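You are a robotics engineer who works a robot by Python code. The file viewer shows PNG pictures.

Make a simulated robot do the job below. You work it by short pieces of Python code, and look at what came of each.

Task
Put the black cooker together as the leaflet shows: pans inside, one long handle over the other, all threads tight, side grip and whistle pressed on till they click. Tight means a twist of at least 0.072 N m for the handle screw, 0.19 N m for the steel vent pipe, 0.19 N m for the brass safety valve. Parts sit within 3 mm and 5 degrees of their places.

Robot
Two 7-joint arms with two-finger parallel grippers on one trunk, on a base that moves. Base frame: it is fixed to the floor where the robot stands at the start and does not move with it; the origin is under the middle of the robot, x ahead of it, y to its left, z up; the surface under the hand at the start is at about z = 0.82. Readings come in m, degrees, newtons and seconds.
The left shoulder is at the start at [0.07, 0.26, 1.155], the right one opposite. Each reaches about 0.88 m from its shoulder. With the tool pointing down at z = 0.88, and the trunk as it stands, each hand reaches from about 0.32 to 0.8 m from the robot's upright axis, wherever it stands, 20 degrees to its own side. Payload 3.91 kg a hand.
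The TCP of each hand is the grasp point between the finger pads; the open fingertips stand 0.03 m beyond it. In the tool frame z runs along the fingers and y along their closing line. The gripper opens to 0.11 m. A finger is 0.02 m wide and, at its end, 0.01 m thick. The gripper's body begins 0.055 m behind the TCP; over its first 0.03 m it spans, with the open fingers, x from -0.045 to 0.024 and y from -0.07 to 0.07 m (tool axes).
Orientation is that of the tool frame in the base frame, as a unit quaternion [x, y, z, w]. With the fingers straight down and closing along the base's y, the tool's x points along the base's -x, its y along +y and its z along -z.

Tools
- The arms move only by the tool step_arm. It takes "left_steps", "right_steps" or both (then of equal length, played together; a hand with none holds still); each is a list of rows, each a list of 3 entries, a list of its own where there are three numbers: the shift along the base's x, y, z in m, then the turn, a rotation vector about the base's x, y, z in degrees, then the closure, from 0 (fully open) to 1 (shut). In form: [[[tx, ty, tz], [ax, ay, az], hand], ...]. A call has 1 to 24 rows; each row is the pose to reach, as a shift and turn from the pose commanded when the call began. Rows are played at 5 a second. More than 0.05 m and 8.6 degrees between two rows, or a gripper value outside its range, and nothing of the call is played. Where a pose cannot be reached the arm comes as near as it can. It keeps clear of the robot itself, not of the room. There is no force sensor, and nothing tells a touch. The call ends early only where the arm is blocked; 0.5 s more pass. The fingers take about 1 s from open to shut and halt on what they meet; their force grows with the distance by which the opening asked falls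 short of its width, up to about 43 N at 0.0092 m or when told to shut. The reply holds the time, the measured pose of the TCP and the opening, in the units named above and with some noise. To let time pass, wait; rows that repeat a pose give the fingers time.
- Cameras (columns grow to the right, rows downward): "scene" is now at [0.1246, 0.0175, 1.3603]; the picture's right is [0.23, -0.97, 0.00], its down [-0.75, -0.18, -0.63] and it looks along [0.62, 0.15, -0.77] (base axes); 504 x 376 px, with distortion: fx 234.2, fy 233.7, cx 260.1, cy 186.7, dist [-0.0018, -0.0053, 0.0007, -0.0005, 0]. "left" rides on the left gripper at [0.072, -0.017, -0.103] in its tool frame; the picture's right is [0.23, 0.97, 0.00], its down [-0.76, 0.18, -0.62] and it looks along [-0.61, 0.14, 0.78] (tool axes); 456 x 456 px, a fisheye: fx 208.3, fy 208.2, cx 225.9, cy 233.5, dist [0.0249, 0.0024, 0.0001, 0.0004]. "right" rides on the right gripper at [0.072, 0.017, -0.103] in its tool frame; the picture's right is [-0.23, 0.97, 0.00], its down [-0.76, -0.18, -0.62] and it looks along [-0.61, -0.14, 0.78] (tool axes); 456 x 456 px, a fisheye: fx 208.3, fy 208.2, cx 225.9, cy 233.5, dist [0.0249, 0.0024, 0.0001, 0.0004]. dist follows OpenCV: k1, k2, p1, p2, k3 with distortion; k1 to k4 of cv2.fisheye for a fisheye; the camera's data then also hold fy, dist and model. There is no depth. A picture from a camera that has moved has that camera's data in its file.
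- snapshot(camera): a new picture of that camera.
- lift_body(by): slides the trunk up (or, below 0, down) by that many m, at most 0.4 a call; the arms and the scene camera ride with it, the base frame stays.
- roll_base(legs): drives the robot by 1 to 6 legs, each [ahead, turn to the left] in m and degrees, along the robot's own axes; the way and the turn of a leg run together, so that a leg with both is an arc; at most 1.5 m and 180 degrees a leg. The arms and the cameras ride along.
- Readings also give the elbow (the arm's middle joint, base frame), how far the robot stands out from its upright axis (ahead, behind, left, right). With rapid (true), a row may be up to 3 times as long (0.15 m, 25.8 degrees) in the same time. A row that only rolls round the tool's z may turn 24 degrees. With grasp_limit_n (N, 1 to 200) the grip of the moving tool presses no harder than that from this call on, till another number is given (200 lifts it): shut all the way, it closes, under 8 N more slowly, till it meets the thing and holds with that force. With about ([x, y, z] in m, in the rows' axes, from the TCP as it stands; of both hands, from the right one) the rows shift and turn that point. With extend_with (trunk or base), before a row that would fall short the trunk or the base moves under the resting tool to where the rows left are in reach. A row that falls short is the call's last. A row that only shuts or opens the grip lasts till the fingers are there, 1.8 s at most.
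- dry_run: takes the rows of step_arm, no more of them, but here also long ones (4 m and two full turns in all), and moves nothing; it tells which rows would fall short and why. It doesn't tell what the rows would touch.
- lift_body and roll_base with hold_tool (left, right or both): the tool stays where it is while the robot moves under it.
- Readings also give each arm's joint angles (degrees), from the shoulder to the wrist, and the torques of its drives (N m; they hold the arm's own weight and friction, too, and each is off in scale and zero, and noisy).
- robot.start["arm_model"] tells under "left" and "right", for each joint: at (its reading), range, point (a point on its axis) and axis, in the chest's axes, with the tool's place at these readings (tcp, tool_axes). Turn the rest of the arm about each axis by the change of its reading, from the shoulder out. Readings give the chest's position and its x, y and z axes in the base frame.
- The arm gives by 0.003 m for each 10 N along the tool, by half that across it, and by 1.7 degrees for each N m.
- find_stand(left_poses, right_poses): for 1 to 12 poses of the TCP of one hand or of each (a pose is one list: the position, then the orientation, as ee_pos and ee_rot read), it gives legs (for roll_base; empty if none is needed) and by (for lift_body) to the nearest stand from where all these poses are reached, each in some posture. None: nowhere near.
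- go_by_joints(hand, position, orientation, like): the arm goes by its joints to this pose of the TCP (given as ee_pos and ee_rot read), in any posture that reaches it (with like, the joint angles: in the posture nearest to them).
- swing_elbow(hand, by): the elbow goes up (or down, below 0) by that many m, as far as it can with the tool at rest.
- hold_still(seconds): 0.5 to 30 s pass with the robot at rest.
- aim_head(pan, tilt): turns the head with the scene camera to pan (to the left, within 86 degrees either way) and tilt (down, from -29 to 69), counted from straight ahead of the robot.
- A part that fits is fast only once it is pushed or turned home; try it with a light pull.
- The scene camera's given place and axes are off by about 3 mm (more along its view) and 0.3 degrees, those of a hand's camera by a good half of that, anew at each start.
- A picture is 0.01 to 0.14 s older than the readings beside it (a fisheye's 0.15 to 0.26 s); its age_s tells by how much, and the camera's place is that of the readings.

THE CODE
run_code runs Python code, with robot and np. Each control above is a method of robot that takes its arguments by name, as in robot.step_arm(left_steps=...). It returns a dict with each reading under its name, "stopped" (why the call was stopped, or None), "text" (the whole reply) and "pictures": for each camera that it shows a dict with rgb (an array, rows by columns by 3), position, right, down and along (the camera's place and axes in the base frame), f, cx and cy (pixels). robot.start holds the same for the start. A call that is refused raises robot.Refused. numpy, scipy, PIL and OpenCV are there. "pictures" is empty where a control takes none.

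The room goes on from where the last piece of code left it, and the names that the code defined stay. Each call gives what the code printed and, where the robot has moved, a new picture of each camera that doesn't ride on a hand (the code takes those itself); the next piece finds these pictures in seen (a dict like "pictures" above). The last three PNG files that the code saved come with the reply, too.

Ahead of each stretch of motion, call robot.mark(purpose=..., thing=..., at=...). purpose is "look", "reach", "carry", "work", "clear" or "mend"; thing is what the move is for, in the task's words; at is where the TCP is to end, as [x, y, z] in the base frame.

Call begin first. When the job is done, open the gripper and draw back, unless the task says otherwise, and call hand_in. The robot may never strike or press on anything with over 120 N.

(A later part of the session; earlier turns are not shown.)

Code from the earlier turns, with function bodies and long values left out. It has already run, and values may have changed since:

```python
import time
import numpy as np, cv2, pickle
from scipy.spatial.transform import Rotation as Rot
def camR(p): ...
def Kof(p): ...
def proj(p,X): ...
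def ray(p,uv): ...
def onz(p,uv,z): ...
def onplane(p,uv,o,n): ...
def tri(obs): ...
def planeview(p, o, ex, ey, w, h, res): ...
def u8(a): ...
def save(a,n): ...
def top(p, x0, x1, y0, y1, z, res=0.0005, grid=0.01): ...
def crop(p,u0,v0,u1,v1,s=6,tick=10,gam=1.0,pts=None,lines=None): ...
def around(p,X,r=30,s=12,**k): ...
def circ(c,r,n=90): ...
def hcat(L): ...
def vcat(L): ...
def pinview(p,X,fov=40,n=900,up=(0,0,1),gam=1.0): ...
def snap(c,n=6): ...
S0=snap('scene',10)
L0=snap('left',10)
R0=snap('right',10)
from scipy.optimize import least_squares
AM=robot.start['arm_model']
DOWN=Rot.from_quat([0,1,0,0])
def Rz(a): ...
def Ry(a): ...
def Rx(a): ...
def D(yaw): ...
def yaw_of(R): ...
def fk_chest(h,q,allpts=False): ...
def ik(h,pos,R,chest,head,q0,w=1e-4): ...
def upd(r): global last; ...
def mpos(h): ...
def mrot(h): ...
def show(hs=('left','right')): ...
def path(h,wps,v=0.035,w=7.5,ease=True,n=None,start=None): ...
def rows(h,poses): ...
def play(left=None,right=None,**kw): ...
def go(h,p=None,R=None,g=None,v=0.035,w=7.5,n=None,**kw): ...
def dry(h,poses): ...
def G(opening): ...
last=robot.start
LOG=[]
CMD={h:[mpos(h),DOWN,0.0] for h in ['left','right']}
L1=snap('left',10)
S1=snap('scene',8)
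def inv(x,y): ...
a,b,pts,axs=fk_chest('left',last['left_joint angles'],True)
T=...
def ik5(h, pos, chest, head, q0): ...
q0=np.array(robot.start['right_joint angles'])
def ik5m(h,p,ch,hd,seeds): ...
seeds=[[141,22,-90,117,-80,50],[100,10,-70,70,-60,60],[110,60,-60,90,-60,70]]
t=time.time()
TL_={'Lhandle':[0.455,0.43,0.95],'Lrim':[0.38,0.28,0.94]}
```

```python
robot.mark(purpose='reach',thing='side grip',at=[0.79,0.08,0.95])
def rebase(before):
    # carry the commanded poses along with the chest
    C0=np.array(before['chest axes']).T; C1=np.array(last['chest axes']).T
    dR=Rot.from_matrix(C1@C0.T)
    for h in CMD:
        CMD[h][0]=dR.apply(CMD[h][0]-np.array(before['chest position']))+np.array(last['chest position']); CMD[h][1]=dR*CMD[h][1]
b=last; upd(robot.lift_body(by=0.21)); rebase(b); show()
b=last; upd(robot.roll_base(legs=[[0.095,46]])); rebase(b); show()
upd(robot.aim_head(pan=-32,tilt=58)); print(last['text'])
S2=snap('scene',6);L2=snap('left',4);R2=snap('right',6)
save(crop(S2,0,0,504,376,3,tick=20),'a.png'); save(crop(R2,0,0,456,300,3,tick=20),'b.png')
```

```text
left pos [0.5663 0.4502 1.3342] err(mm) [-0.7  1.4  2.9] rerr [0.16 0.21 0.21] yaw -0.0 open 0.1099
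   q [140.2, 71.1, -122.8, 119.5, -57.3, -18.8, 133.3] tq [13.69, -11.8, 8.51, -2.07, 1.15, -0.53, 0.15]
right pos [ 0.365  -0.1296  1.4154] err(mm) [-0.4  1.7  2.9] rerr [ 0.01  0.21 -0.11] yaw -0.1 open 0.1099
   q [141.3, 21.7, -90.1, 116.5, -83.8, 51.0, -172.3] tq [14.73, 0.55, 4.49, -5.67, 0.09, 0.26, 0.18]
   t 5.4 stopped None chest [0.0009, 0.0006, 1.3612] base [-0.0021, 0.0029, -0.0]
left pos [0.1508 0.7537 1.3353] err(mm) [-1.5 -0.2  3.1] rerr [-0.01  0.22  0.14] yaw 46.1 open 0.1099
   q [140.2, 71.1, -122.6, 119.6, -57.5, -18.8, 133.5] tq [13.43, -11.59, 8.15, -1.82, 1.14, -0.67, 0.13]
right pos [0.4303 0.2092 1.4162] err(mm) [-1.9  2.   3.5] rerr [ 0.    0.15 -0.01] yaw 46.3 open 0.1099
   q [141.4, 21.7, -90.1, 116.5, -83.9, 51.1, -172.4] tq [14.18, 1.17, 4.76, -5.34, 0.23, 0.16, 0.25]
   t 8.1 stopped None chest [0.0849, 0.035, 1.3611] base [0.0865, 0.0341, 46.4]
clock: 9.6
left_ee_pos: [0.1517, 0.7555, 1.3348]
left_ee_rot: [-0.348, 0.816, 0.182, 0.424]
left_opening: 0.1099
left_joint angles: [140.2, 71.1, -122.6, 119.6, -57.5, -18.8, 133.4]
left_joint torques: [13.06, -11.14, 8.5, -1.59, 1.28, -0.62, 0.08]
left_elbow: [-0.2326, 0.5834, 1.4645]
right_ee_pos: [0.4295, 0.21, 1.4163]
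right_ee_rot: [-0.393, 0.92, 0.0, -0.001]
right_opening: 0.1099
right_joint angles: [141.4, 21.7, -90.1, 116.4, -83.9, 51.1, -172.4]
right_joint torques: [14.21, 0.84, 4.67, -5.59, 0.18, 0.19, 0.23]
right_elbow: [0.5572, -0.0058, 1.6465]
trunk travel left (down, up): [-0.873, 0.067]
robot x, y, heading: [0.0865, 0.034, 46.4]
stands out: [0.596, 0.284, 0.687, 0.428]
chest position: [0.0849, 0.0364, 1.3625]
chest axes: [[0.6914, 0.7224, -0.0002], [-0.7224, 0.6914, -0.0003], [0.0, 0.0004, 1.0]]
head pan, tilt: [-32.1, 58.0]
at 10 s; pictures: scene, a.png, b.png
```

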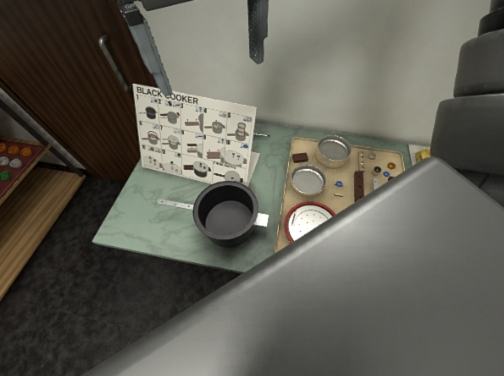

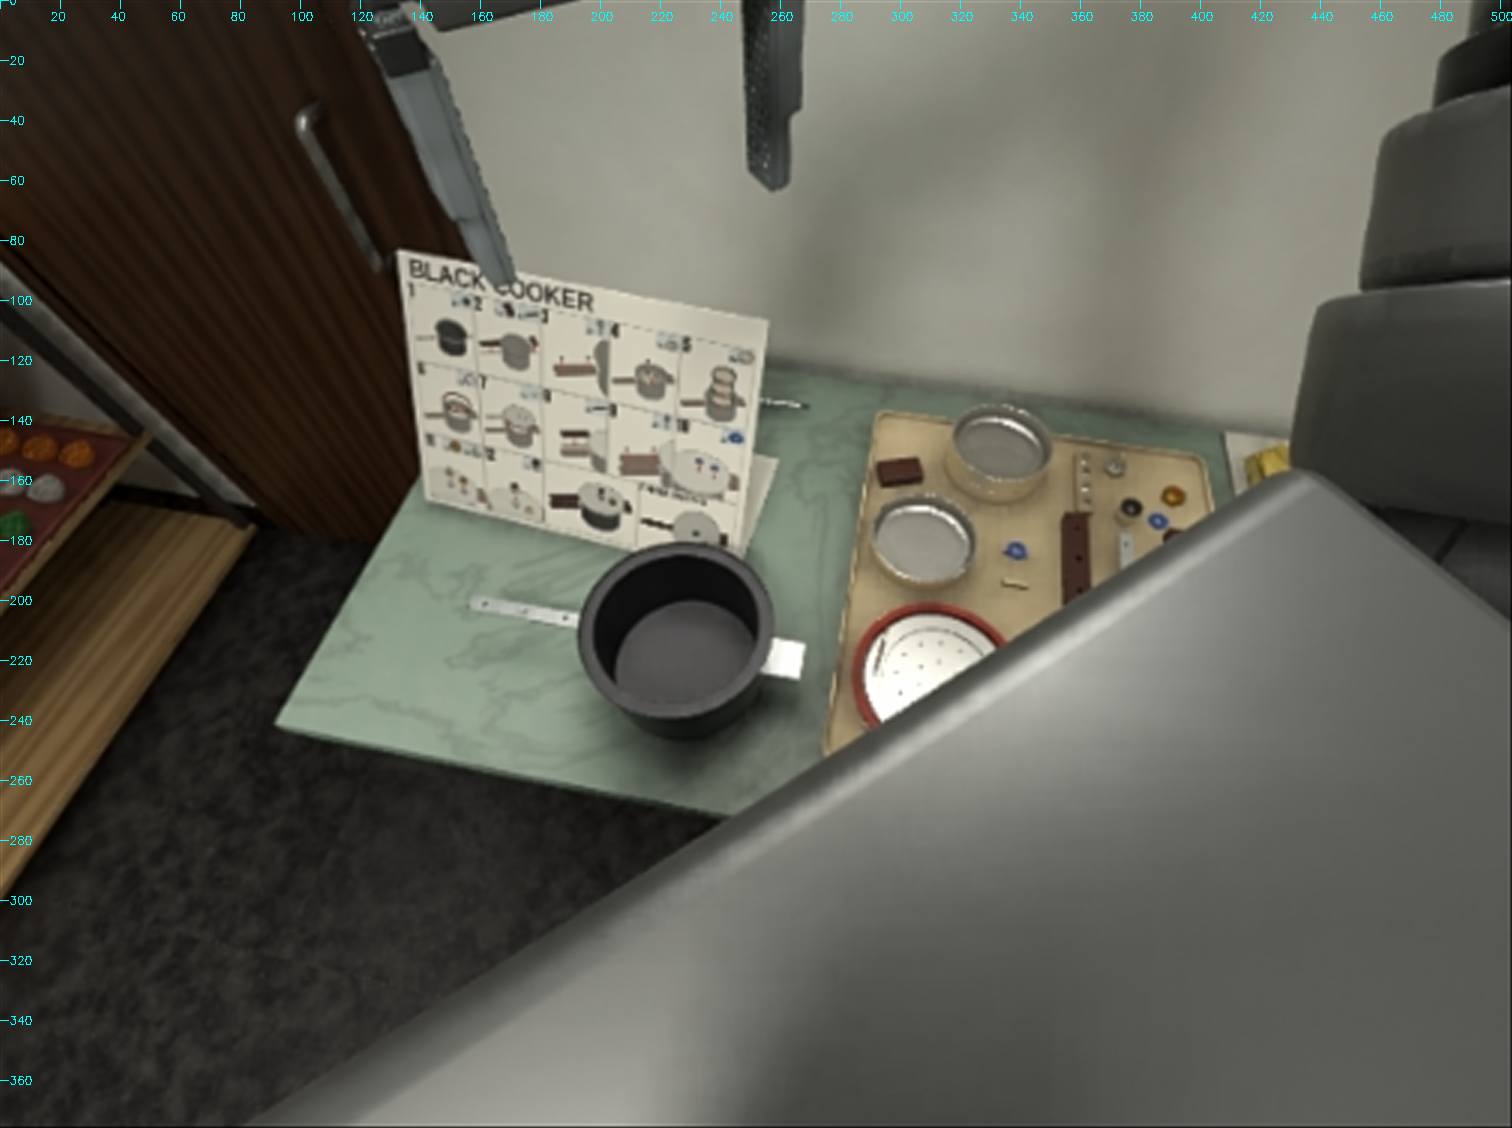

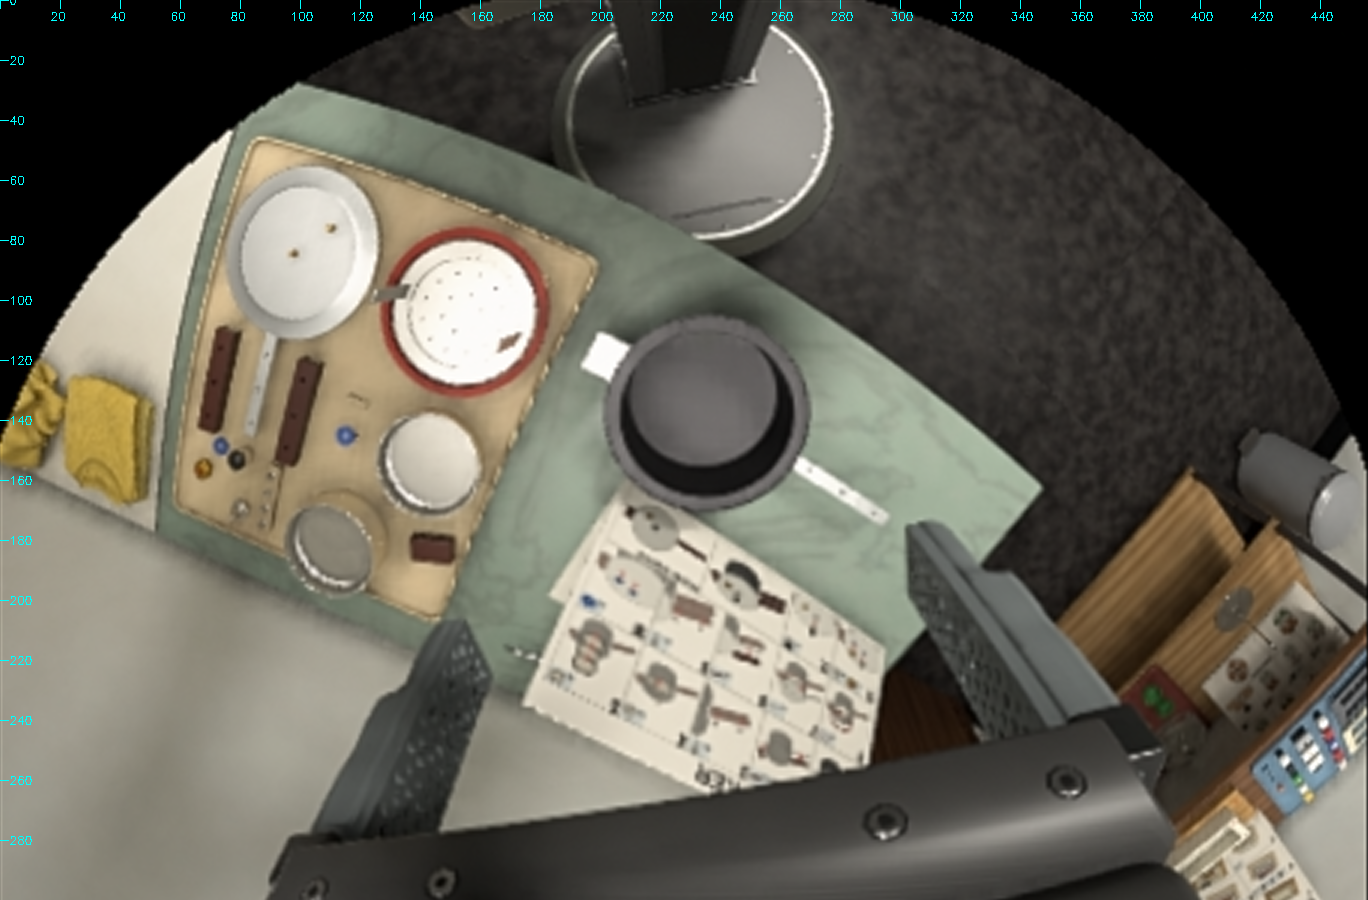

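```python
ps=[robot.snapshot(camera='right')['pictures']['right'] for i in range(6)]
for p in ps: print(p['position'],p['right'],p['along'])
# pot tang holes
print(tri([(L0,(308.8,117.5)),(S2,(188.4,205.9)),(R2,(270.5,157.2))]))
print(tri([(L0,(351.8,133.1)),(S2,(162,201.3)),(R2,(291,171))]))
X=[0.457,0.42,0.915]
save(hcat([around(p,X,30,7) for p in (S1,S2,R2)]),'a.png')
X=[0.79,0.08,0.835]
save(vcat([hcat([around(p,X,18,12) for p in (S1,S2,R2)]),hcat([around(p,X,18,12) for p in (L1,R0,L0)])]),'b.png')
X=[0.47,0.145,0.915]
save(vcat([hcat([around(p,X,18,12) for p in (S1,S2,R2)]),hcat([around(p,X,18,12) for p in (R0,L0)])]),'c.png')
```

```text
[0.368  0.1685 1.5201] [-5.464e-01  8.375e-01 -7.000e-04] [ 0.5217  0.3398 -0.7825]
[0.368  0.1685 1.5201] [-5.464e-01  8.375e-01 -7.000e-04] [ 0.5217  0.3398 -0.7825]
[0.368  0.1685 1.5201] [-5.464e-01  8.375e-01 -7.000e-04] [ 0.5217  0.3398 -0.7825]
[0.368  0.1685 1.5201] [-5.464e-01  8.375e-01 -7.000e-04] [ 0.5217  0.3398 -0.7825]
[0.368  0.1685 1.5201] [-5.464e-01  8.375e-01 -7.000e-04] [ 0.5217  0.3398 -0.7825]
[0.368  0.1685 1.5201] [-5.464e-01  8.375e-01 -7.000e-04] [ 0.5217  0.3398 -0.7825]
(array([0.45446371, 0.38329105, 0.91419138]), [1.56, 0.66, 0.52])
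(array([0.44986877, 0.46861393, 0.91330014]), [0.7, 1.13, 0.71])
at 10 s; pictures: a.png, b.png, c.png
```

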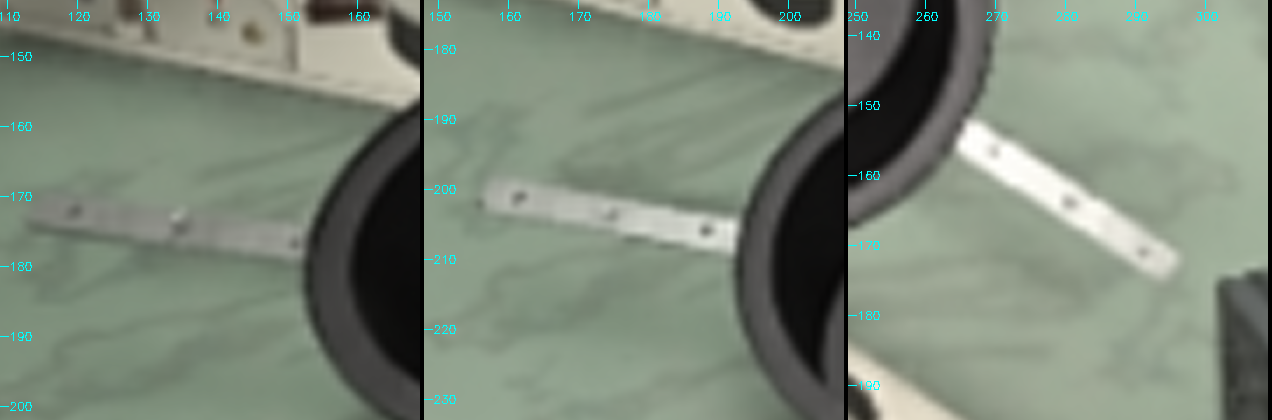

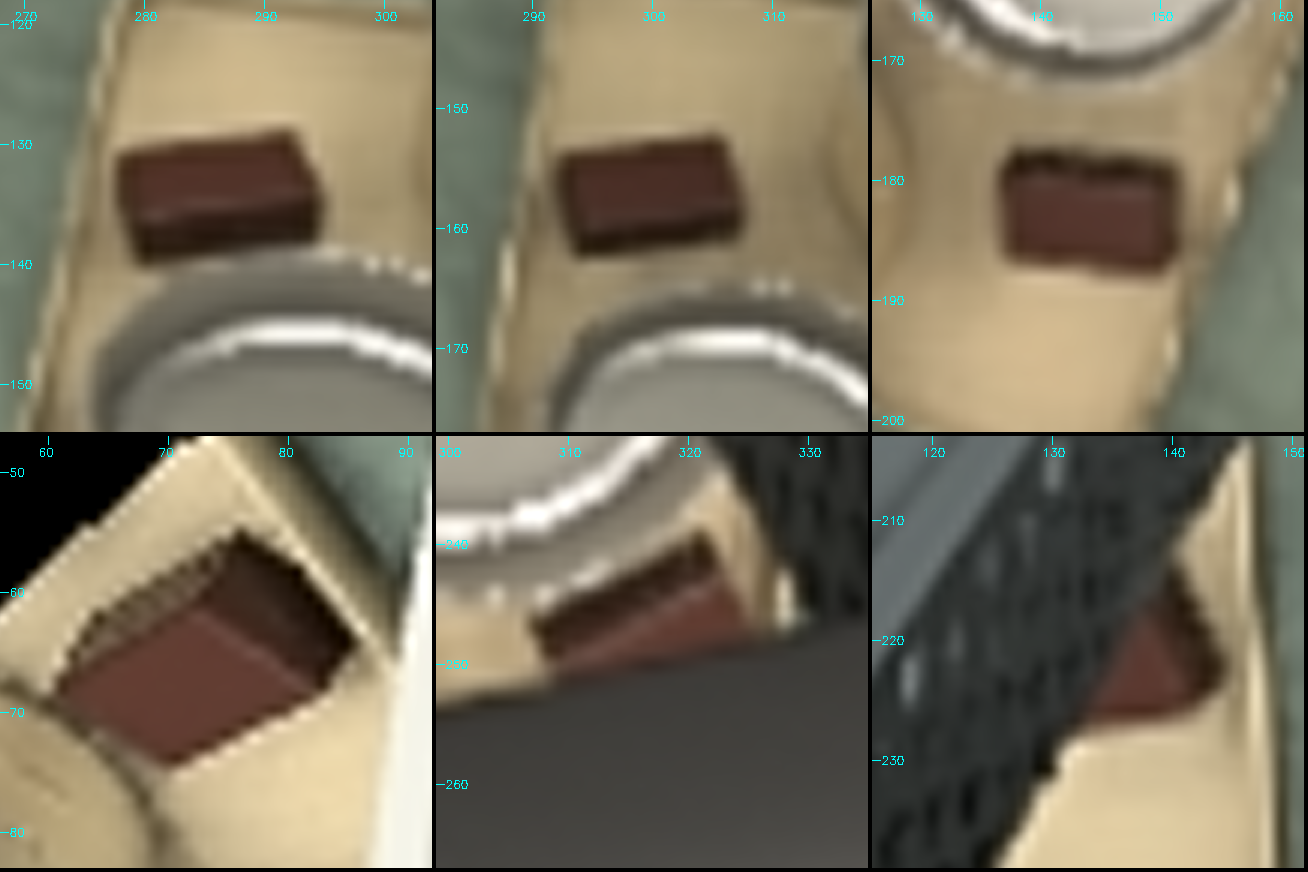

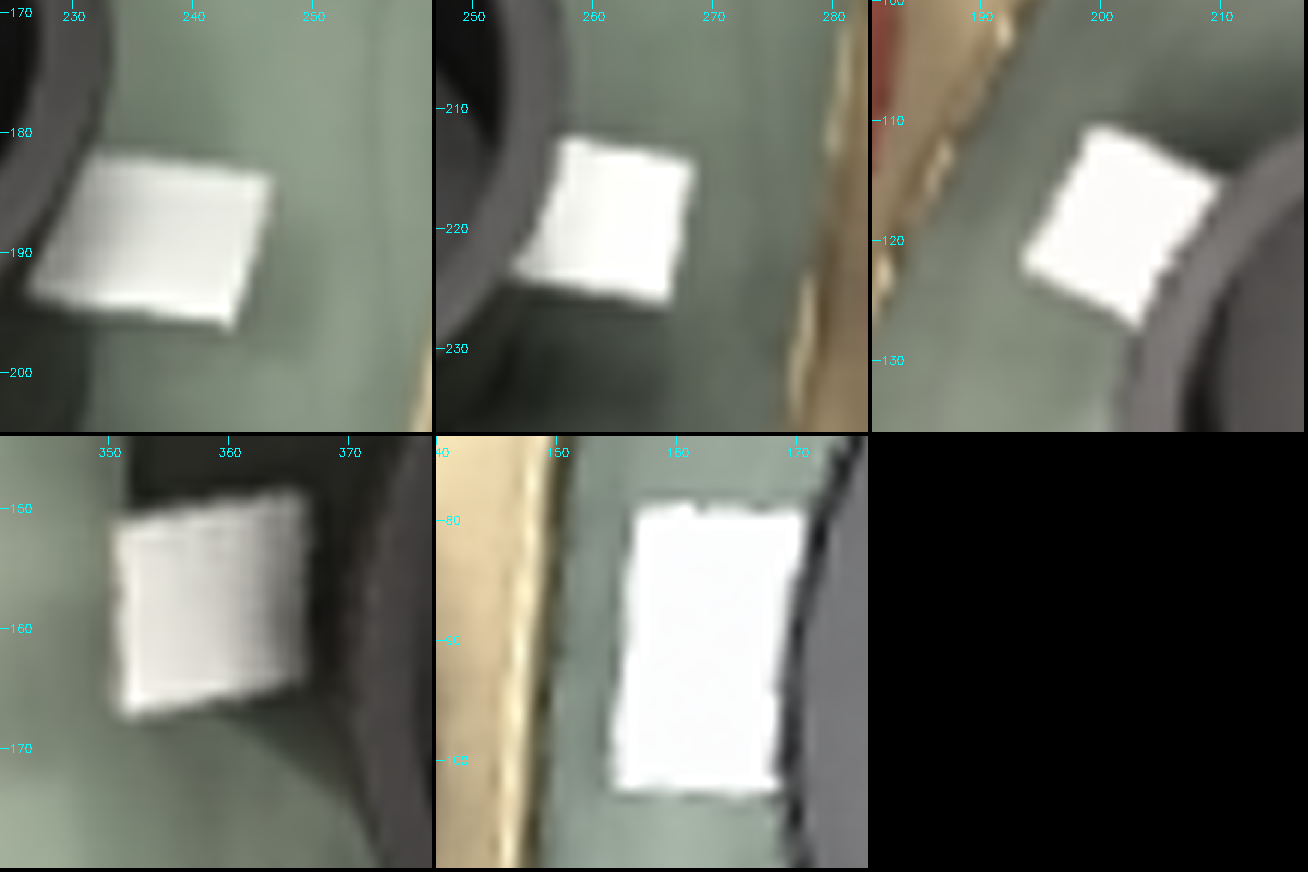

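```python
for h in CMD: CMD[h][0]=mpos(h)
CMD['right'][1]=D(46.3)
CMD['left'][1]=Rz(46.25)*Ry(-55)*DOWN
show()
pr=path('right',[([0.755,0.06,0.99],D(27),G(0.08))],n=20)
pl=path('left',[([0.45,0.445,1.03],D(-87),G(0.06))],n=20)
print(robot.dry_run(left_steps=rows('left',pl),right_steps=rows('right',pr))['text'])
def simq(h,poses,q=None):
    q=np.array(last[h+'_joint angles']) if q is None else q
    for p,R,g in poses:
        q,e1,e2=ik(h,p,R,np.array(last['chest position']),last['robot x, y, heading'][2],q,w=2e-3)
    return q.round(1),round(e1,4),round(e2,2)
print(simq('right',pr),simq('left',pl))
print(max((a[1]*b[1].inv()).magnitude()*57.3 for a,b in zip(pl,pl[1:])))
```

```text
left pos [0.1517 0.7555 1.3348] err(mm) [0. 0. 0.] rerr [0.05 0.11 0.  ] yaw 46.1 open 0.1099
   q [140.2, 71.1, -122.6, 119.6, -57.5, -18.8, 133.4] tq [13.06, -11.14, 8.5, -1.59, 1.28, -0.62, 0.08]
right pos [0.4295 0.21   1.4163] err(mm) [0. 0. 0.] rerr [-0.05  0.11 -0.04] yaw 46.3 open 0.1099
   q [141.4, 21.7, -90.1, 116.4, -83.9, 51.1, -172.4] tq [14.21, 0.84, 4.67, -5.59, 0.18, 0.19, 0.23]
   t 9.6 stopped None chest [0.0849, 0.0364, 1.3625] base [0.0865, 0.034, 46.4]
right hand would fall short: row 8, 9, 10, 11, 12, 13, 14, 15, 16, 17, 18, 19, 20 (row 8: joint 3, 7 at its end (1 is at the shoulder); short by 0.011 m and 0.0 degrees; another posture of the arm reaches the last pose; with extend_with the robot looks for a place from which the rows are in reach)
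(array([ 107.2,   41.2, -147. ,  109.7,  -54.4,  -11.6, -172. ]), np.float64(0.042), np.float64(22.01)) (array([ 103.8,   -7.7, -133.6,   79.9,  -46.7,   20.7,   47. ]), np.float64(0.0), np.float64(0.0))
7.462404499627464
at 10 s; pictures: scene
```

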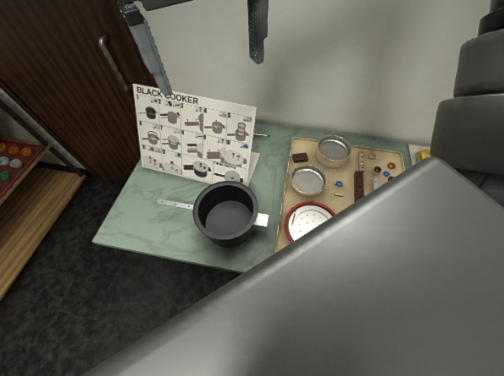

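```python
def chest(): return np.array([0.0849,0.0357,1.3618])
HD=46.3
T.update({'h1':[0.7,-0.15,0.85],'h2':[0.71,-0.27,0.85],'near':[0.455,0.383,0.95],'lidtang':[0.7,-0.21,0.85]})
for k,p in T.items():
    sc,q=ik5m('right',p,chest(),HD,seeds)
    a,b=fk_chest('right',np.r_[q,0]); y=yaw_of(Rz(HD)*Rot.from_matrix(b)); y=y-360 if y>0 else y
    print(k,round(sc),q.round(0),'mid yaw %.0f range %.0f..%.0f'%(y,y+172,y-172))
```

```text
vent 32 [  58.   67. -100.   46.  -52.   17.] mid yaw -238 range -66..-410
valve 38 [ 49.  76. -97.  52. -46.  18.] mid yaw -239 range -67..-411
screw 32 [  60.   68. -100.   57.  -52.   10.] mid yaw -230 range -58..-402
pan 27 [  70.   60. -105.   64.  -57.    5.] mid yaw -217 range -45..-389
grip 25 [  67.   47. -100.   61.  -59.   -1.] mid yaw -208 range -36..-380
lid 21 [ -4.  90. -72. 123. -17. -32.] mid yaw -215 range -43..-387
triv 12 [  63.   58. -111.  132.  -64.  -40.] mid yaw -156 range 16..-328
tang 11 [  86.  -12. -116.   55.  -67.   11.] mid yaw -154 range 18..-326
tangH 13 [  99.  -10. -118.   66.  -66.   20.] mid yaw -145 range 27..-317
pot 21 [  94.   14. -119.  114.  -63.   -7.] mid yaw -126 range 46..-298
potH 22 [ 112.   15. -117.  122.  -62.    8.] mid yaw -120 range 52..-292
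tab 15 [  85.   27. -122.  129.  -65.  -25.] mid yaw -126 range 46..-298
h1 41 [ 44.  79. -92.  96. -43. -12.] mid yaw -212 range -40..-384
h2 53 [ 16.  87. -75.  88. -31.  -1.] mid yaw -224 range -52..-396
near 20 [  86.   -0. -116.   80.  -64.   -0.] mid yaw -142 range 30..-314
lidtang 47 [ 32.  84. -85.  94. -37.  -8.] mid yaw -218 range -46..-390
at 10 s; pictures: none, as the robot has not moved
```

```python
def ypath(h,wps,n=None,v=0.04,w=7.8,ease=True):
    """tool-down path; wps=(pos,yaw,grip) with unwrapped yaw; smooth (Catmull-like corner cutting by fine resampling)"""
    P=[(CMD[h][0],YAW[h],CMD[h][2])]
    for p,y,g in wps: P.append((np.array(p,float) if p is not None else P[-1][0],y if y is not None else P[-1][1],g if g is not None else P[-1][2]))
    W=[]
    for a,b in zip(P,P[1:]):
        k=int(abs(b[1]-a[1])//90)+1
        for i in range(1,k+1):
            f=i/k; W.append((a[0]+f*(b[0]-a[0]),D(a[1]+f*(b[1]-a[1])),a[2]+f*(b[2]-a[2])))
    return path(h,W,v,w,ease,n),P[-1][1]
YAW={'right':46.3,'left':None}
pr,yr=ypath('right',[([0.77,0.06,0.99],-135,G(0.075))],n=24)
pl=path('left',[([0.45,0.445,1.03],D(-87),G(0.05))],n=24)
print(max((a[1]*b[1].inv()).magnitude()*57.3 for a,b in zip(pr,pr[1:])))
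t=robot.dry_run(left_steps=rows('left',pl),right_steps=rows('right',pr))['text']; print(t)
if 'fall short' not in t:
    robot.mark(purpose='reach',thing='side grip',at=[0.785,0.078,0.86])
    play(left=pl,right=pr); YAW={'right':yr,'left':-87}; show()
    R3=snap('right');L3=snap('left');S3=snap('scene',4)
    save(crop(R3,0,0,456,300,3,tick=20),'a.png'); save(crop(L3,0,0,456,300,3,tick=20),'b.png')
```

```text
8.022714814624191
right hand would fall short: row 24 (row 24: joint 3, 7 at its end (1 is at the shoulder); short by 0.008 m and 234.0 degrees; another posture of the arm reaches the last pose; with extend_with the robot looks for a place from which the rows are in reach)
at 10 s; pictures: scene
```

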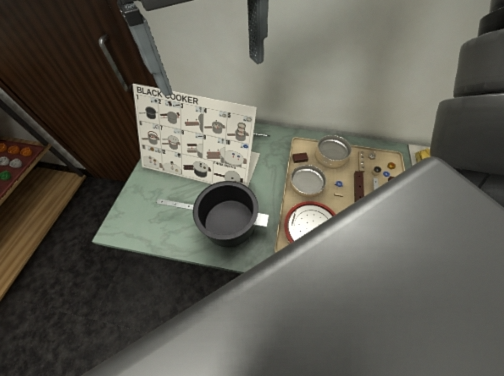

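```python
def rows(h,poses):
    p0,R0,_=CMD[h]; out=[]; prev=np.zeros(3)
    for p,R,g in poses:
        rv=(R*R0.inv()).as_rotvec(degrees=True); a=np.linalg.norm(rv)
        if a>1e-6: ax=rv/a
        elif np.linalg.norm(prev)>1: ax=prev/np.linalg.norm(prev)
        else: ax=np.array([0,0,1.])
        rv=min([ax*(a+360*k) for k in (-2,-1,0,1)],key=lambda c:np.linalg.norm(c-prev)); prev=rv
        out.append([[float(x) for x in p-p0],[float(x) for x in rv],float(np.clip(g,0,1))])
    return out
t=robot.dry_run(left_steps=rows('left',pl),right_steps=rows('right',pr))['text']; print(t)
if 'fall short' not in t:
    robot.mark(purpose='reach',thing='side grip',at=[0.785,0.078,0.86])
    play(left=pl,right=pr); YAW={'right':yr,'left':-87}; show()
    R3=snap('right');L3=snap('left');S3=snap('scene',4)
    save(crop(R3,0,0,456,300,3,tick=20),'a.png'); save(crop(L3,0,0,456,300,3,tick=20),'b.png')
```

```text
every row is in reach
left pos [0.449  0.4432 1.0295] err(mm) [-1.  -1.8 -0.5] rerr [ 0.33 -0.15 -0.16] yaw -87.2 open 0.0503
   q [101.5, -5.4, -127.3, 79.6, -53.9, 17.5, 43.5] tq [24.57, 2.73, 5.83, -1.69, -0.04, -0.04, 0.11]
right pos [0.7712 0.0594 0.9879] err(mm) [ 1.2 -0.6 -2.1] rerr [ 0.09 -0.21 -0.08] yaw -135.1 open 0.075
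   q [96.4, 56.5, -124.3, 91.5, -60.8, 2.6, -53.9] tq [18.52, -0.52, 6.37, -1.1, 0.15, 0.15, 0.2]
   t 15.3 stopped None chest [0.0862, 0.0357, 1.3599] base [0.0865, 0.034, 46.4]
at 15 s; pictures: scene, a.png, b.png
```

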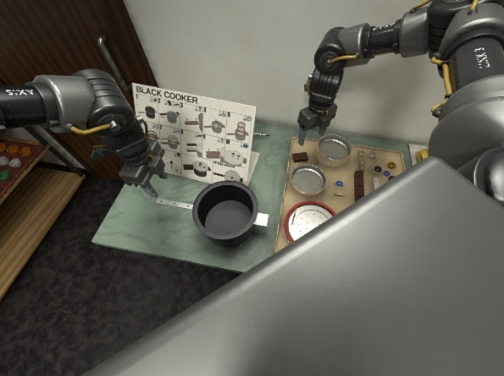

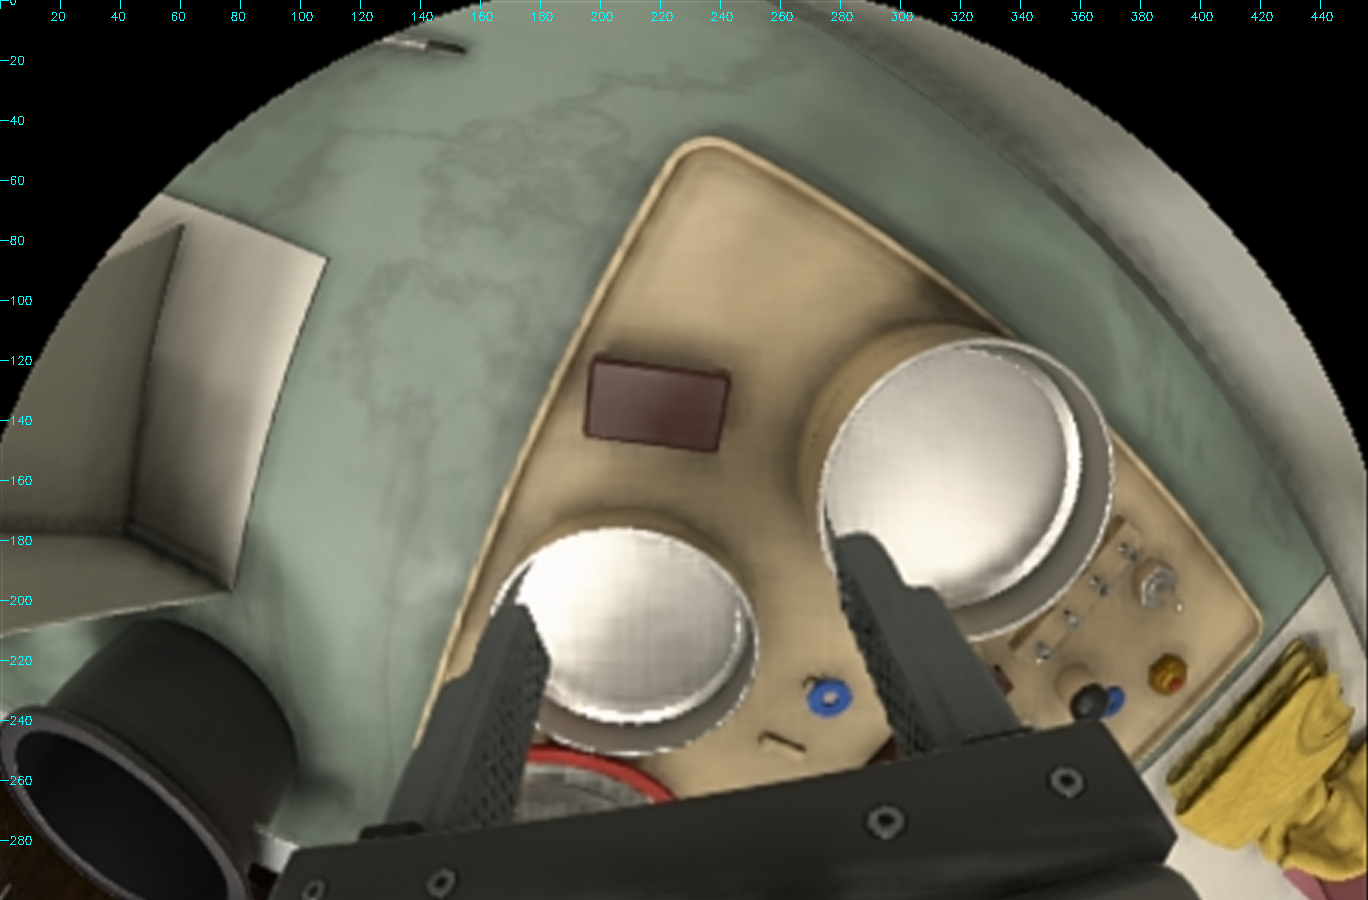

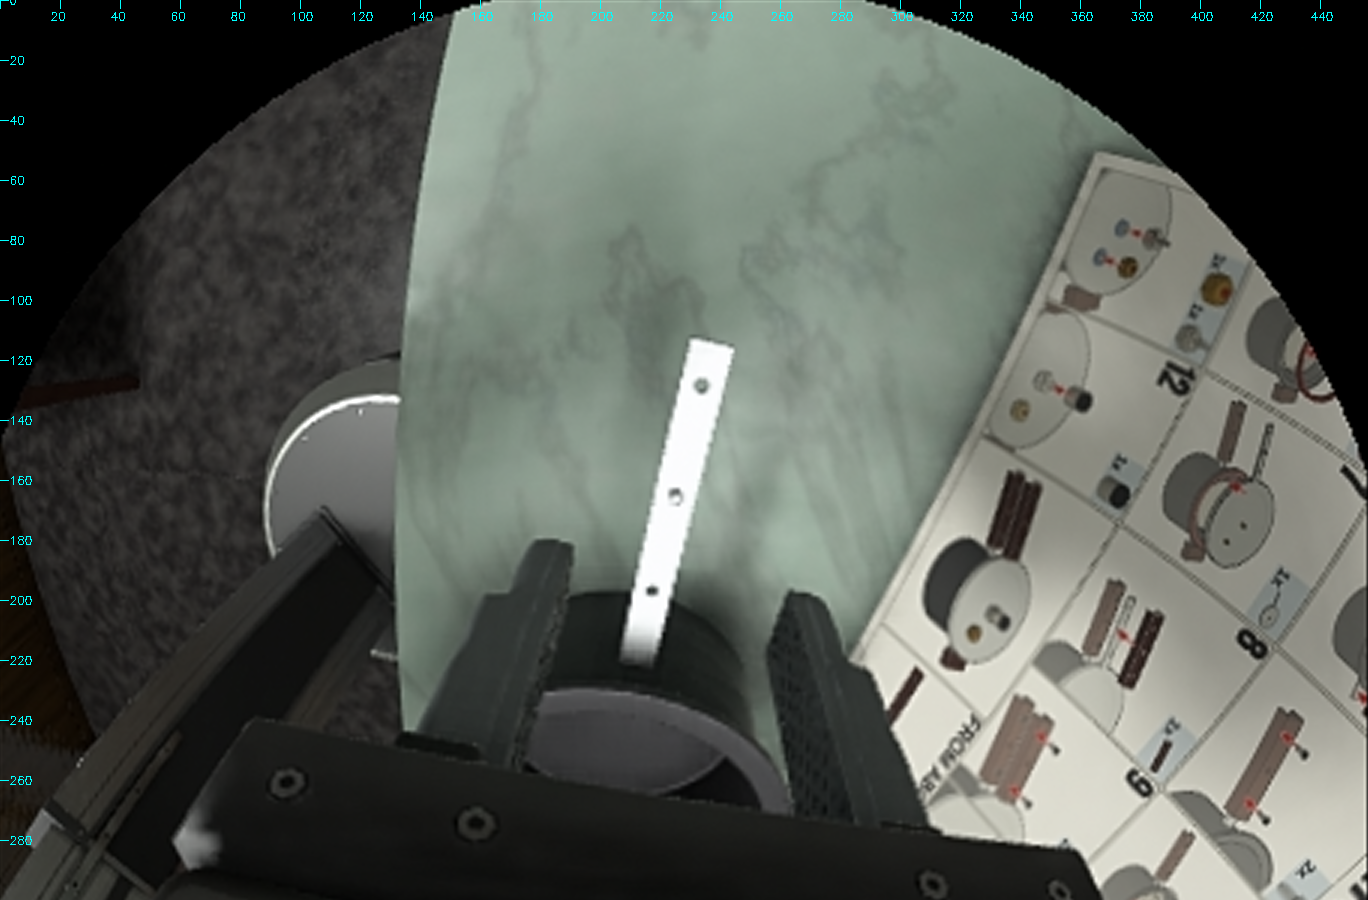

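```python
def relcam(p,h,r):
    R=Rot.from_quat(r[h+'_ee_rot']); t=R.inv().apply(p['position']-np.array(r[h+'_ee_pos'])); Rc=R.inv()*Rot.from_matrix(camR(p))
    return t.round(4),Rc.as_rotvec(degrees=True).round(2)
print(relcam(R0,'right',robot.start),relcam(R3,'right',last))
print(relcam(L0,'left',robot.start),relcam(L3,'left',last),relcam(L1,'left',LOG[0]))
save(hcat([crop(R3,185,105,255,165,11),crop(L3,200,105,255,230,7,gam=2)]),'a.png')
save(crop(R3,325,165,410,250,12),'b.png')
save(hcat([crop(R3,245,215,295,260,14),crop(L1,55,45,95,85,16,gam=0.6)]),'c.png')
```

```text
(array([ 0.0708,  0.0166, -0.1024]), array([-27.55, -34.5 ,  98.54])) (array([ 0.0723,  0.0178, -0.1049]), array([-27.38, -34.55,  98.86]))
(array([ 0.0716, -0.0174, -0.1048]), array([-32.45, -25.74,  73.7 ])) (array([ 0.0735, -0.0158, -0.1063]), array([-32.35, -25.93,  73.67])) (array([ 0.0711, -0.0171, -0.1042]), array([-32.3 , -25.87,  73.74]))
at 15 s; pictures: a.png, b.png, c.png
```

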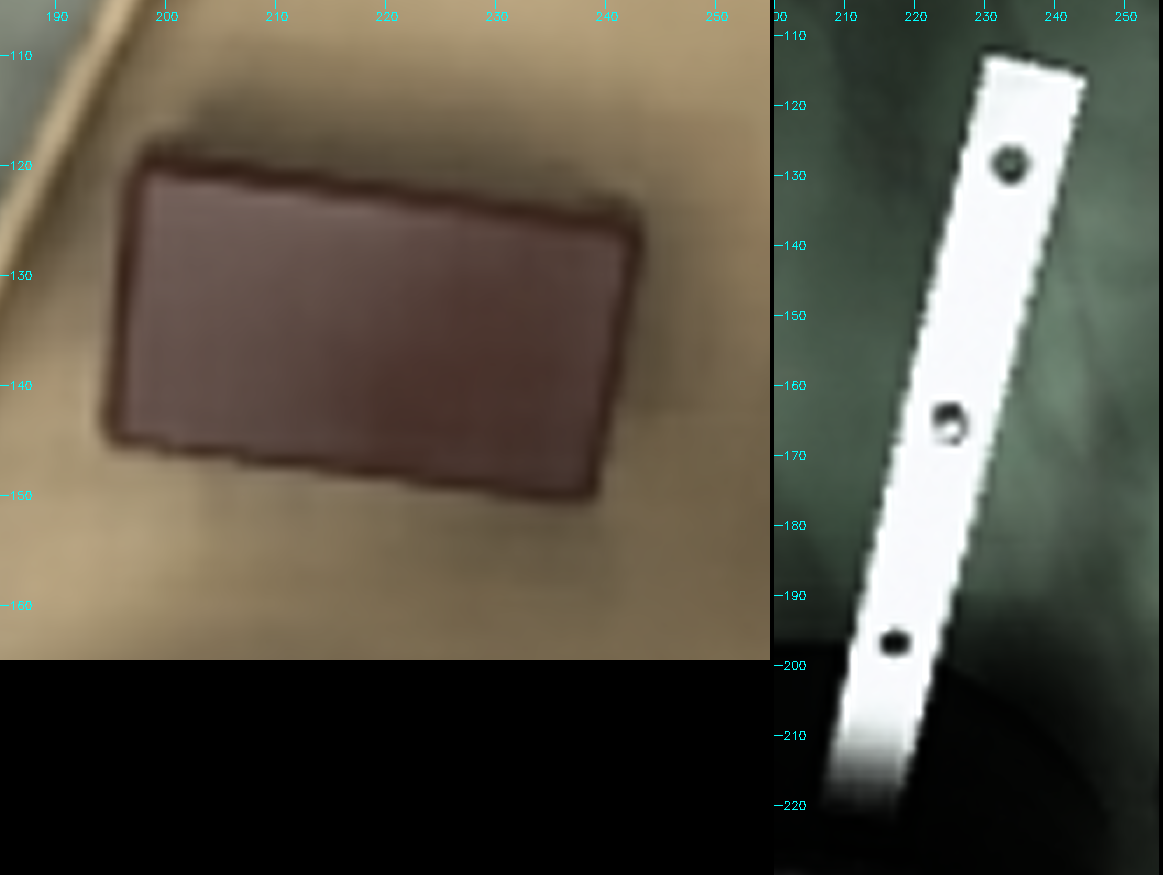

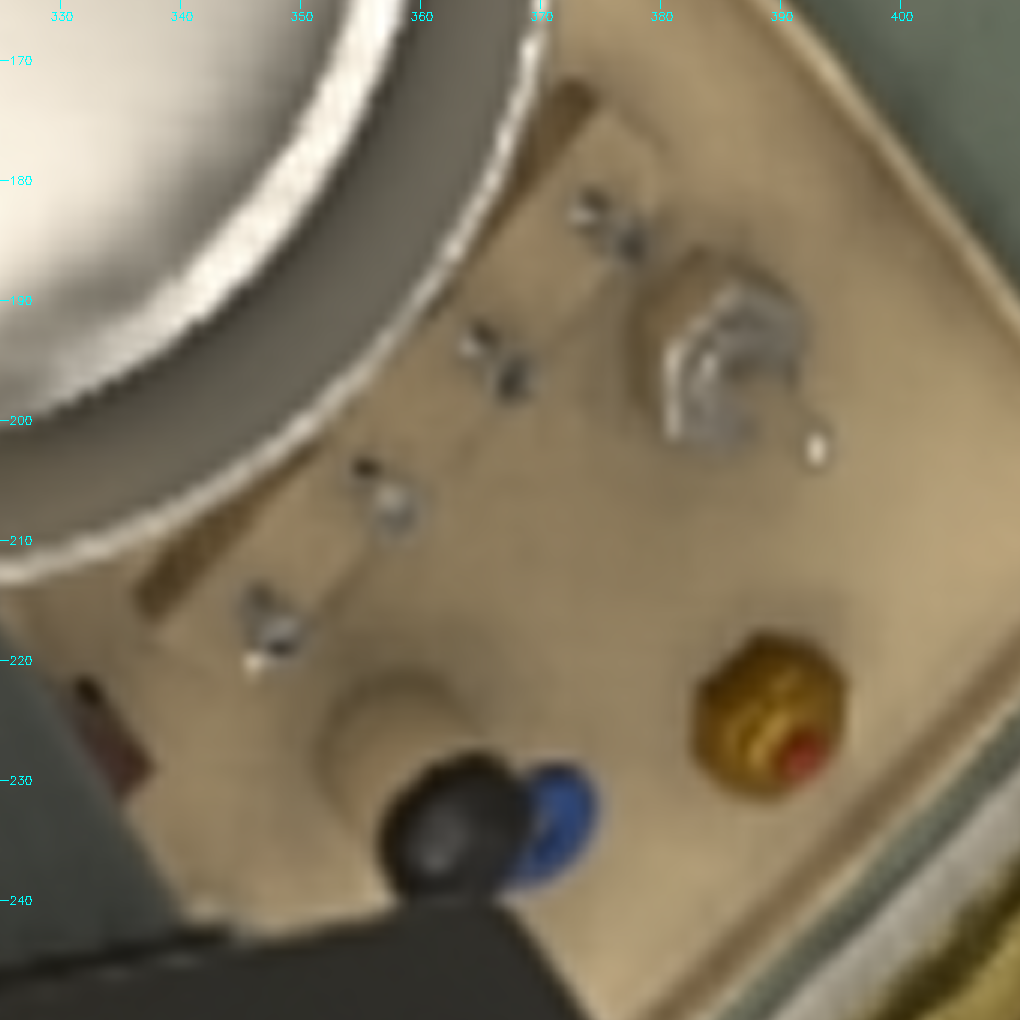

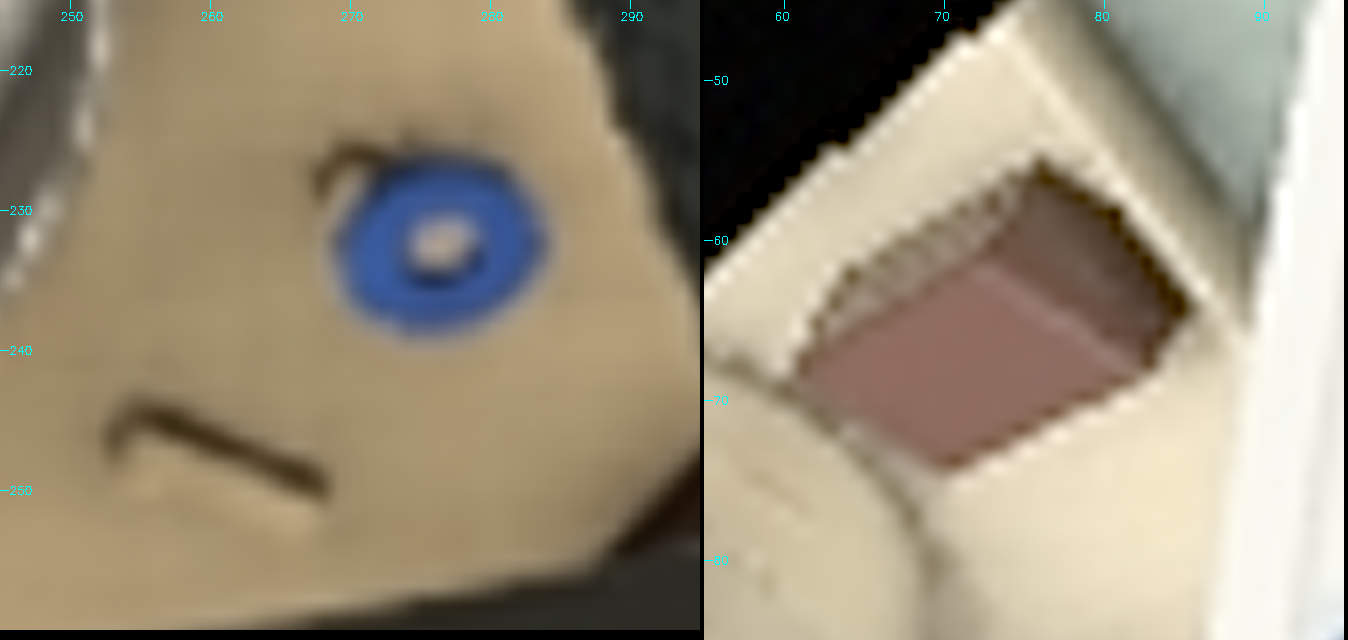

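```python
lib3=r'''
from scipy.ndimage import map_coordinates, gaussian_filter1d
def samp(img,uv):
    return np.stack([map_coordinates(img[...,c],[uv[...,1],uv[...,0]],order=1,mode='nearest') for c in range(img.shape[2])],-1)
def edgepts(p,pts,tan,rng=2.5,minm=6,fn=None,sign=0,ref=None):
    """for 3D pts with tangents: subpixel edge along image normal. returns uv, n, ok"""
    q=proj(p,pts); q2=proj(p,pts+tan*1e-4); t=q2-q; t/=np.linalg.norm(t,axis=1)[:,None]+1e-12
    n=np.c_[t[:,1],-t[:,0]]
    if ref is not None:
        d=q-proj(p,np.broadcast_to(ref,pts.shape)); n*=np.sign((d*n).sum(1))[:,None]
    s=np.arange(-rng-1,rng+1.01,0.1)
    img=np.asarray(p['rgb'],np.float32); img=img if fn is None else fn(img)[...,None]
    pr=sum(samp(img,q[:,None]+s[None,:,None]*n[:,None]+k*t[:,None]) for k in (-0.7,0,0.7))/3
    g=gaussian_filter1d(pr,5,axis=1,order=1)*10
    m=np.linalg.norm(g,axis=2)/np.sqrt(g.shape[2]) if sign==0 else sign*g.mean(2)
    mm=m[:,10:-10]; i=mm.argmax(1); ok=(mm.max(1)>minm)&(i>0)&(i<mm.shape[1]-1)
    H,W=img.shape[:2]; ok&=(q[:,0]>3)&(q[:,0]<W-4)&(q[:,1]>3)&(q[:,1]<H-4)
    return q+s[10:-10][i][:,None]*n,n,ok
def seg(a,b,n=12,m=0.12):
    a=np.array(a,float);b=np.array(b,float); t=np.linspace(m,1-m,n)[:,None]
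    return a+t*(b-a),np.tile((b-a)/np.linalg.norm(b-a),(n,1))
def arc(c,r,a0=0,a1=360,n=60,R=None):
    t=np.radians(np.linspace(a0,a1,n,endpoint=False)); P=np.c_[np.cos(t),np.sin(t),0*t]; T=np.c_[-np.sin(t),np.cos(t),0*t]
    if R is not None: P=R.apply(P);T=R.apply(T)
    return np.array(c)+r*P,T
def fit(model,x0,rngs=(3,2,1.2),scale=None,prior=None,minm=6,verbose=True):
    """model(x)-> list of (pic,pts,tan[,opts])"""
    x=np.array(x0,float); x00=x.copy()
    for rng in rngs:
        E=[edgepts(m[0],m[1],m[2],rng,**{'minm':minm,**(m[3] if len(m)>3 else {})}) for m in model(x)]
        def f(x):
            r=[((proj(m[0],m[1])-e[0])*e[1]).sum(1)[e[2]] for m,e in zip(model(x),E)]
            if prior is not None: r.append((x-x00)/np.array(prior)*0.3)
            return np.concatenate(r)
        s=least_squares(f,x,loss='soft_l1',f_scale=0.3,x_scale='jac'); x=s.x
    if verbose:
        out=[]
        for m,e in zip(model(x),E):
            r=((proj(m[0],m[1])-e[0])*e[1]).sum(1)[e[2]]; out.append('%d/%d:%.2f~%.2f'%(len(r),len(e[2]),np.median(r) if len(r) else 0,np.std(r) if len(r) else 0))
        print(' '.join(out))
    return x
def rect(c,yaw,a,b):
    u=np.array([np.cos(np.radians(yaw)),np.sin(np.radians(yaw)),0]); v=np.array([-u[1],u[0],0]); c=np.array(c)
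    return np.array([c+a/2*u+b/2*v,c-a/2*u+b/2*v,c-a/2*u-b/2*v,c+a/2*u-b/2*v,c+a/2*u+b/2*v])
def blob(p,uv,r=4,dark=True,fn=None,it=4):
    img=np.asarray(p['rgb'],np.float32); img=img.mean(2) if fn is None else fn(img)
    if not dark: img=-img
    uv=np.array(uv,float); s=np.arange(-r,r+.01,0.25); U,V=np.meshgrid(s,s); rr=np.hypot(U,V)
    for i in range(it):
        a=map_coordinates(img,[uv[1]+V,uv[0]+U],order=1)
        ring=(rr<=r)&(rr>r-0.8); A=np.c_[np.ones(ring.sum()),U[ring],V[ring]]; k=np.linalg.lstsq(A,a[ring],rcond=None)[0]
        d=(k[0]+k[1]*U+k[2]*V-a)*(rr<=r); w=np.clip(d-0.2*d.max(),0,0.55*d.max())
        uv=uv+np.array([(w*U).sum(),(w*V).sum()])/w.sum()
    return uv
'''
open('lib3.py','w').write(lib3); exec(lib3)
cs=[tri([(R3,(198.3,119.5)),(L1,(83,68.3))]),tri([(R3,(243,125.5)),(L1,(70,74.5))]),tri([(R3,(239,150)),(L1,(60.5,68.5))]),tri([(R3,(195,145)),(L1,(72.5,61))])]
for c in cs: print(c)
print(onz(R3,[(198.3,119.5),(243,125.5),(239,150),(195,145)],0.841))
print('hole far',tri([(L3,blob(L3,(233.7,128.5),4.5)),(L0,blob(L0,(351.8,133.1),2.5)),(R2,blob(R2,(291,171),2))]))
print('hole near',tri([(L3,blob(L3,(217.2,197),4)),(L0,blob(L0,(308.8,117.5),3)),(R2,blob(R2,(270,156.5),2))]))
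print('tab',tri([(L0,(156.5,79)),(R0,(350.7,151)),(R2,(199,110.3)),(S1,(243.2,196.3)),(S2,(266.3,226.2))]),tri([(L0,(154.5,102.5)),(R0,(351.3,167.3)),(R2,(193.3,122.3)),(S1,(246.8,183.5)),(S2,(268.5,214.3))]))
def mrim(x):
    return [(p,)+arc(x[:3],x[3]) for p in (L0,R0,R2)]+[(p,)+arc(x[:3],x[4]) for p in (L0,R0,R2)]
x=fit(mrim,[0.462,0.258,0.935,0.094,0.079],rngs=(4,3,2,1.5));print(x)
save(hcat([around(p,x[:3],75,3.3,lines=[circ(x[:3],x[3]),circ(x[:3],x[4])]) for p in (L0,R0,R2)]),'a.png')
```

```text
(array([0.79274075, 0.10881707, 0.84503297]), [0.65, 0.33])
(array([0.81251806, 0.06078329, 0.84583771]), [0.19, 0.09])
(array([0.78496901, 0.04841407, 0.84588145]), [0.04, 0.02])
(array([0.7633136 , 0.09672169, 0.84547993]), [0.1, 0.05])
[[0.79155051 0.10840229 0.841     ]
 [0.812233   0.06023941 0.841     ]
 [0.78402455 0.04748365 0.841     ]
 [0.76194249 0.09661318 0.841     ]]
hole far (array([0.45059414, 0.47802672, 0.89442919]), [1.4, 0.89, 0.78])
hole near (array([0.45448983, 0.38810091, 0.89480603]), [0.29, 0.9, 0.38])
tab (array([0.45229128, 0.13512972, 0.89823925]), [0.54, 2.33, 0.78, 1.23, 1.33]) (array([0.49146495, 0.13787572, 0.9000652 ]), [0.72, 2.26, 0.29, 1.14, 1.2])
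54/60:0.10~0.53 58/60:-0.18~0.42 55/60:0.14~0.50 60/60:0.21~0.19 52/60:-0.59~0.52 55/60:-0.19~0.23
[0.46348095 0.26319055 0.92812381 0.09760072 0.08260644]
at 15 s; pictures: a.png
```

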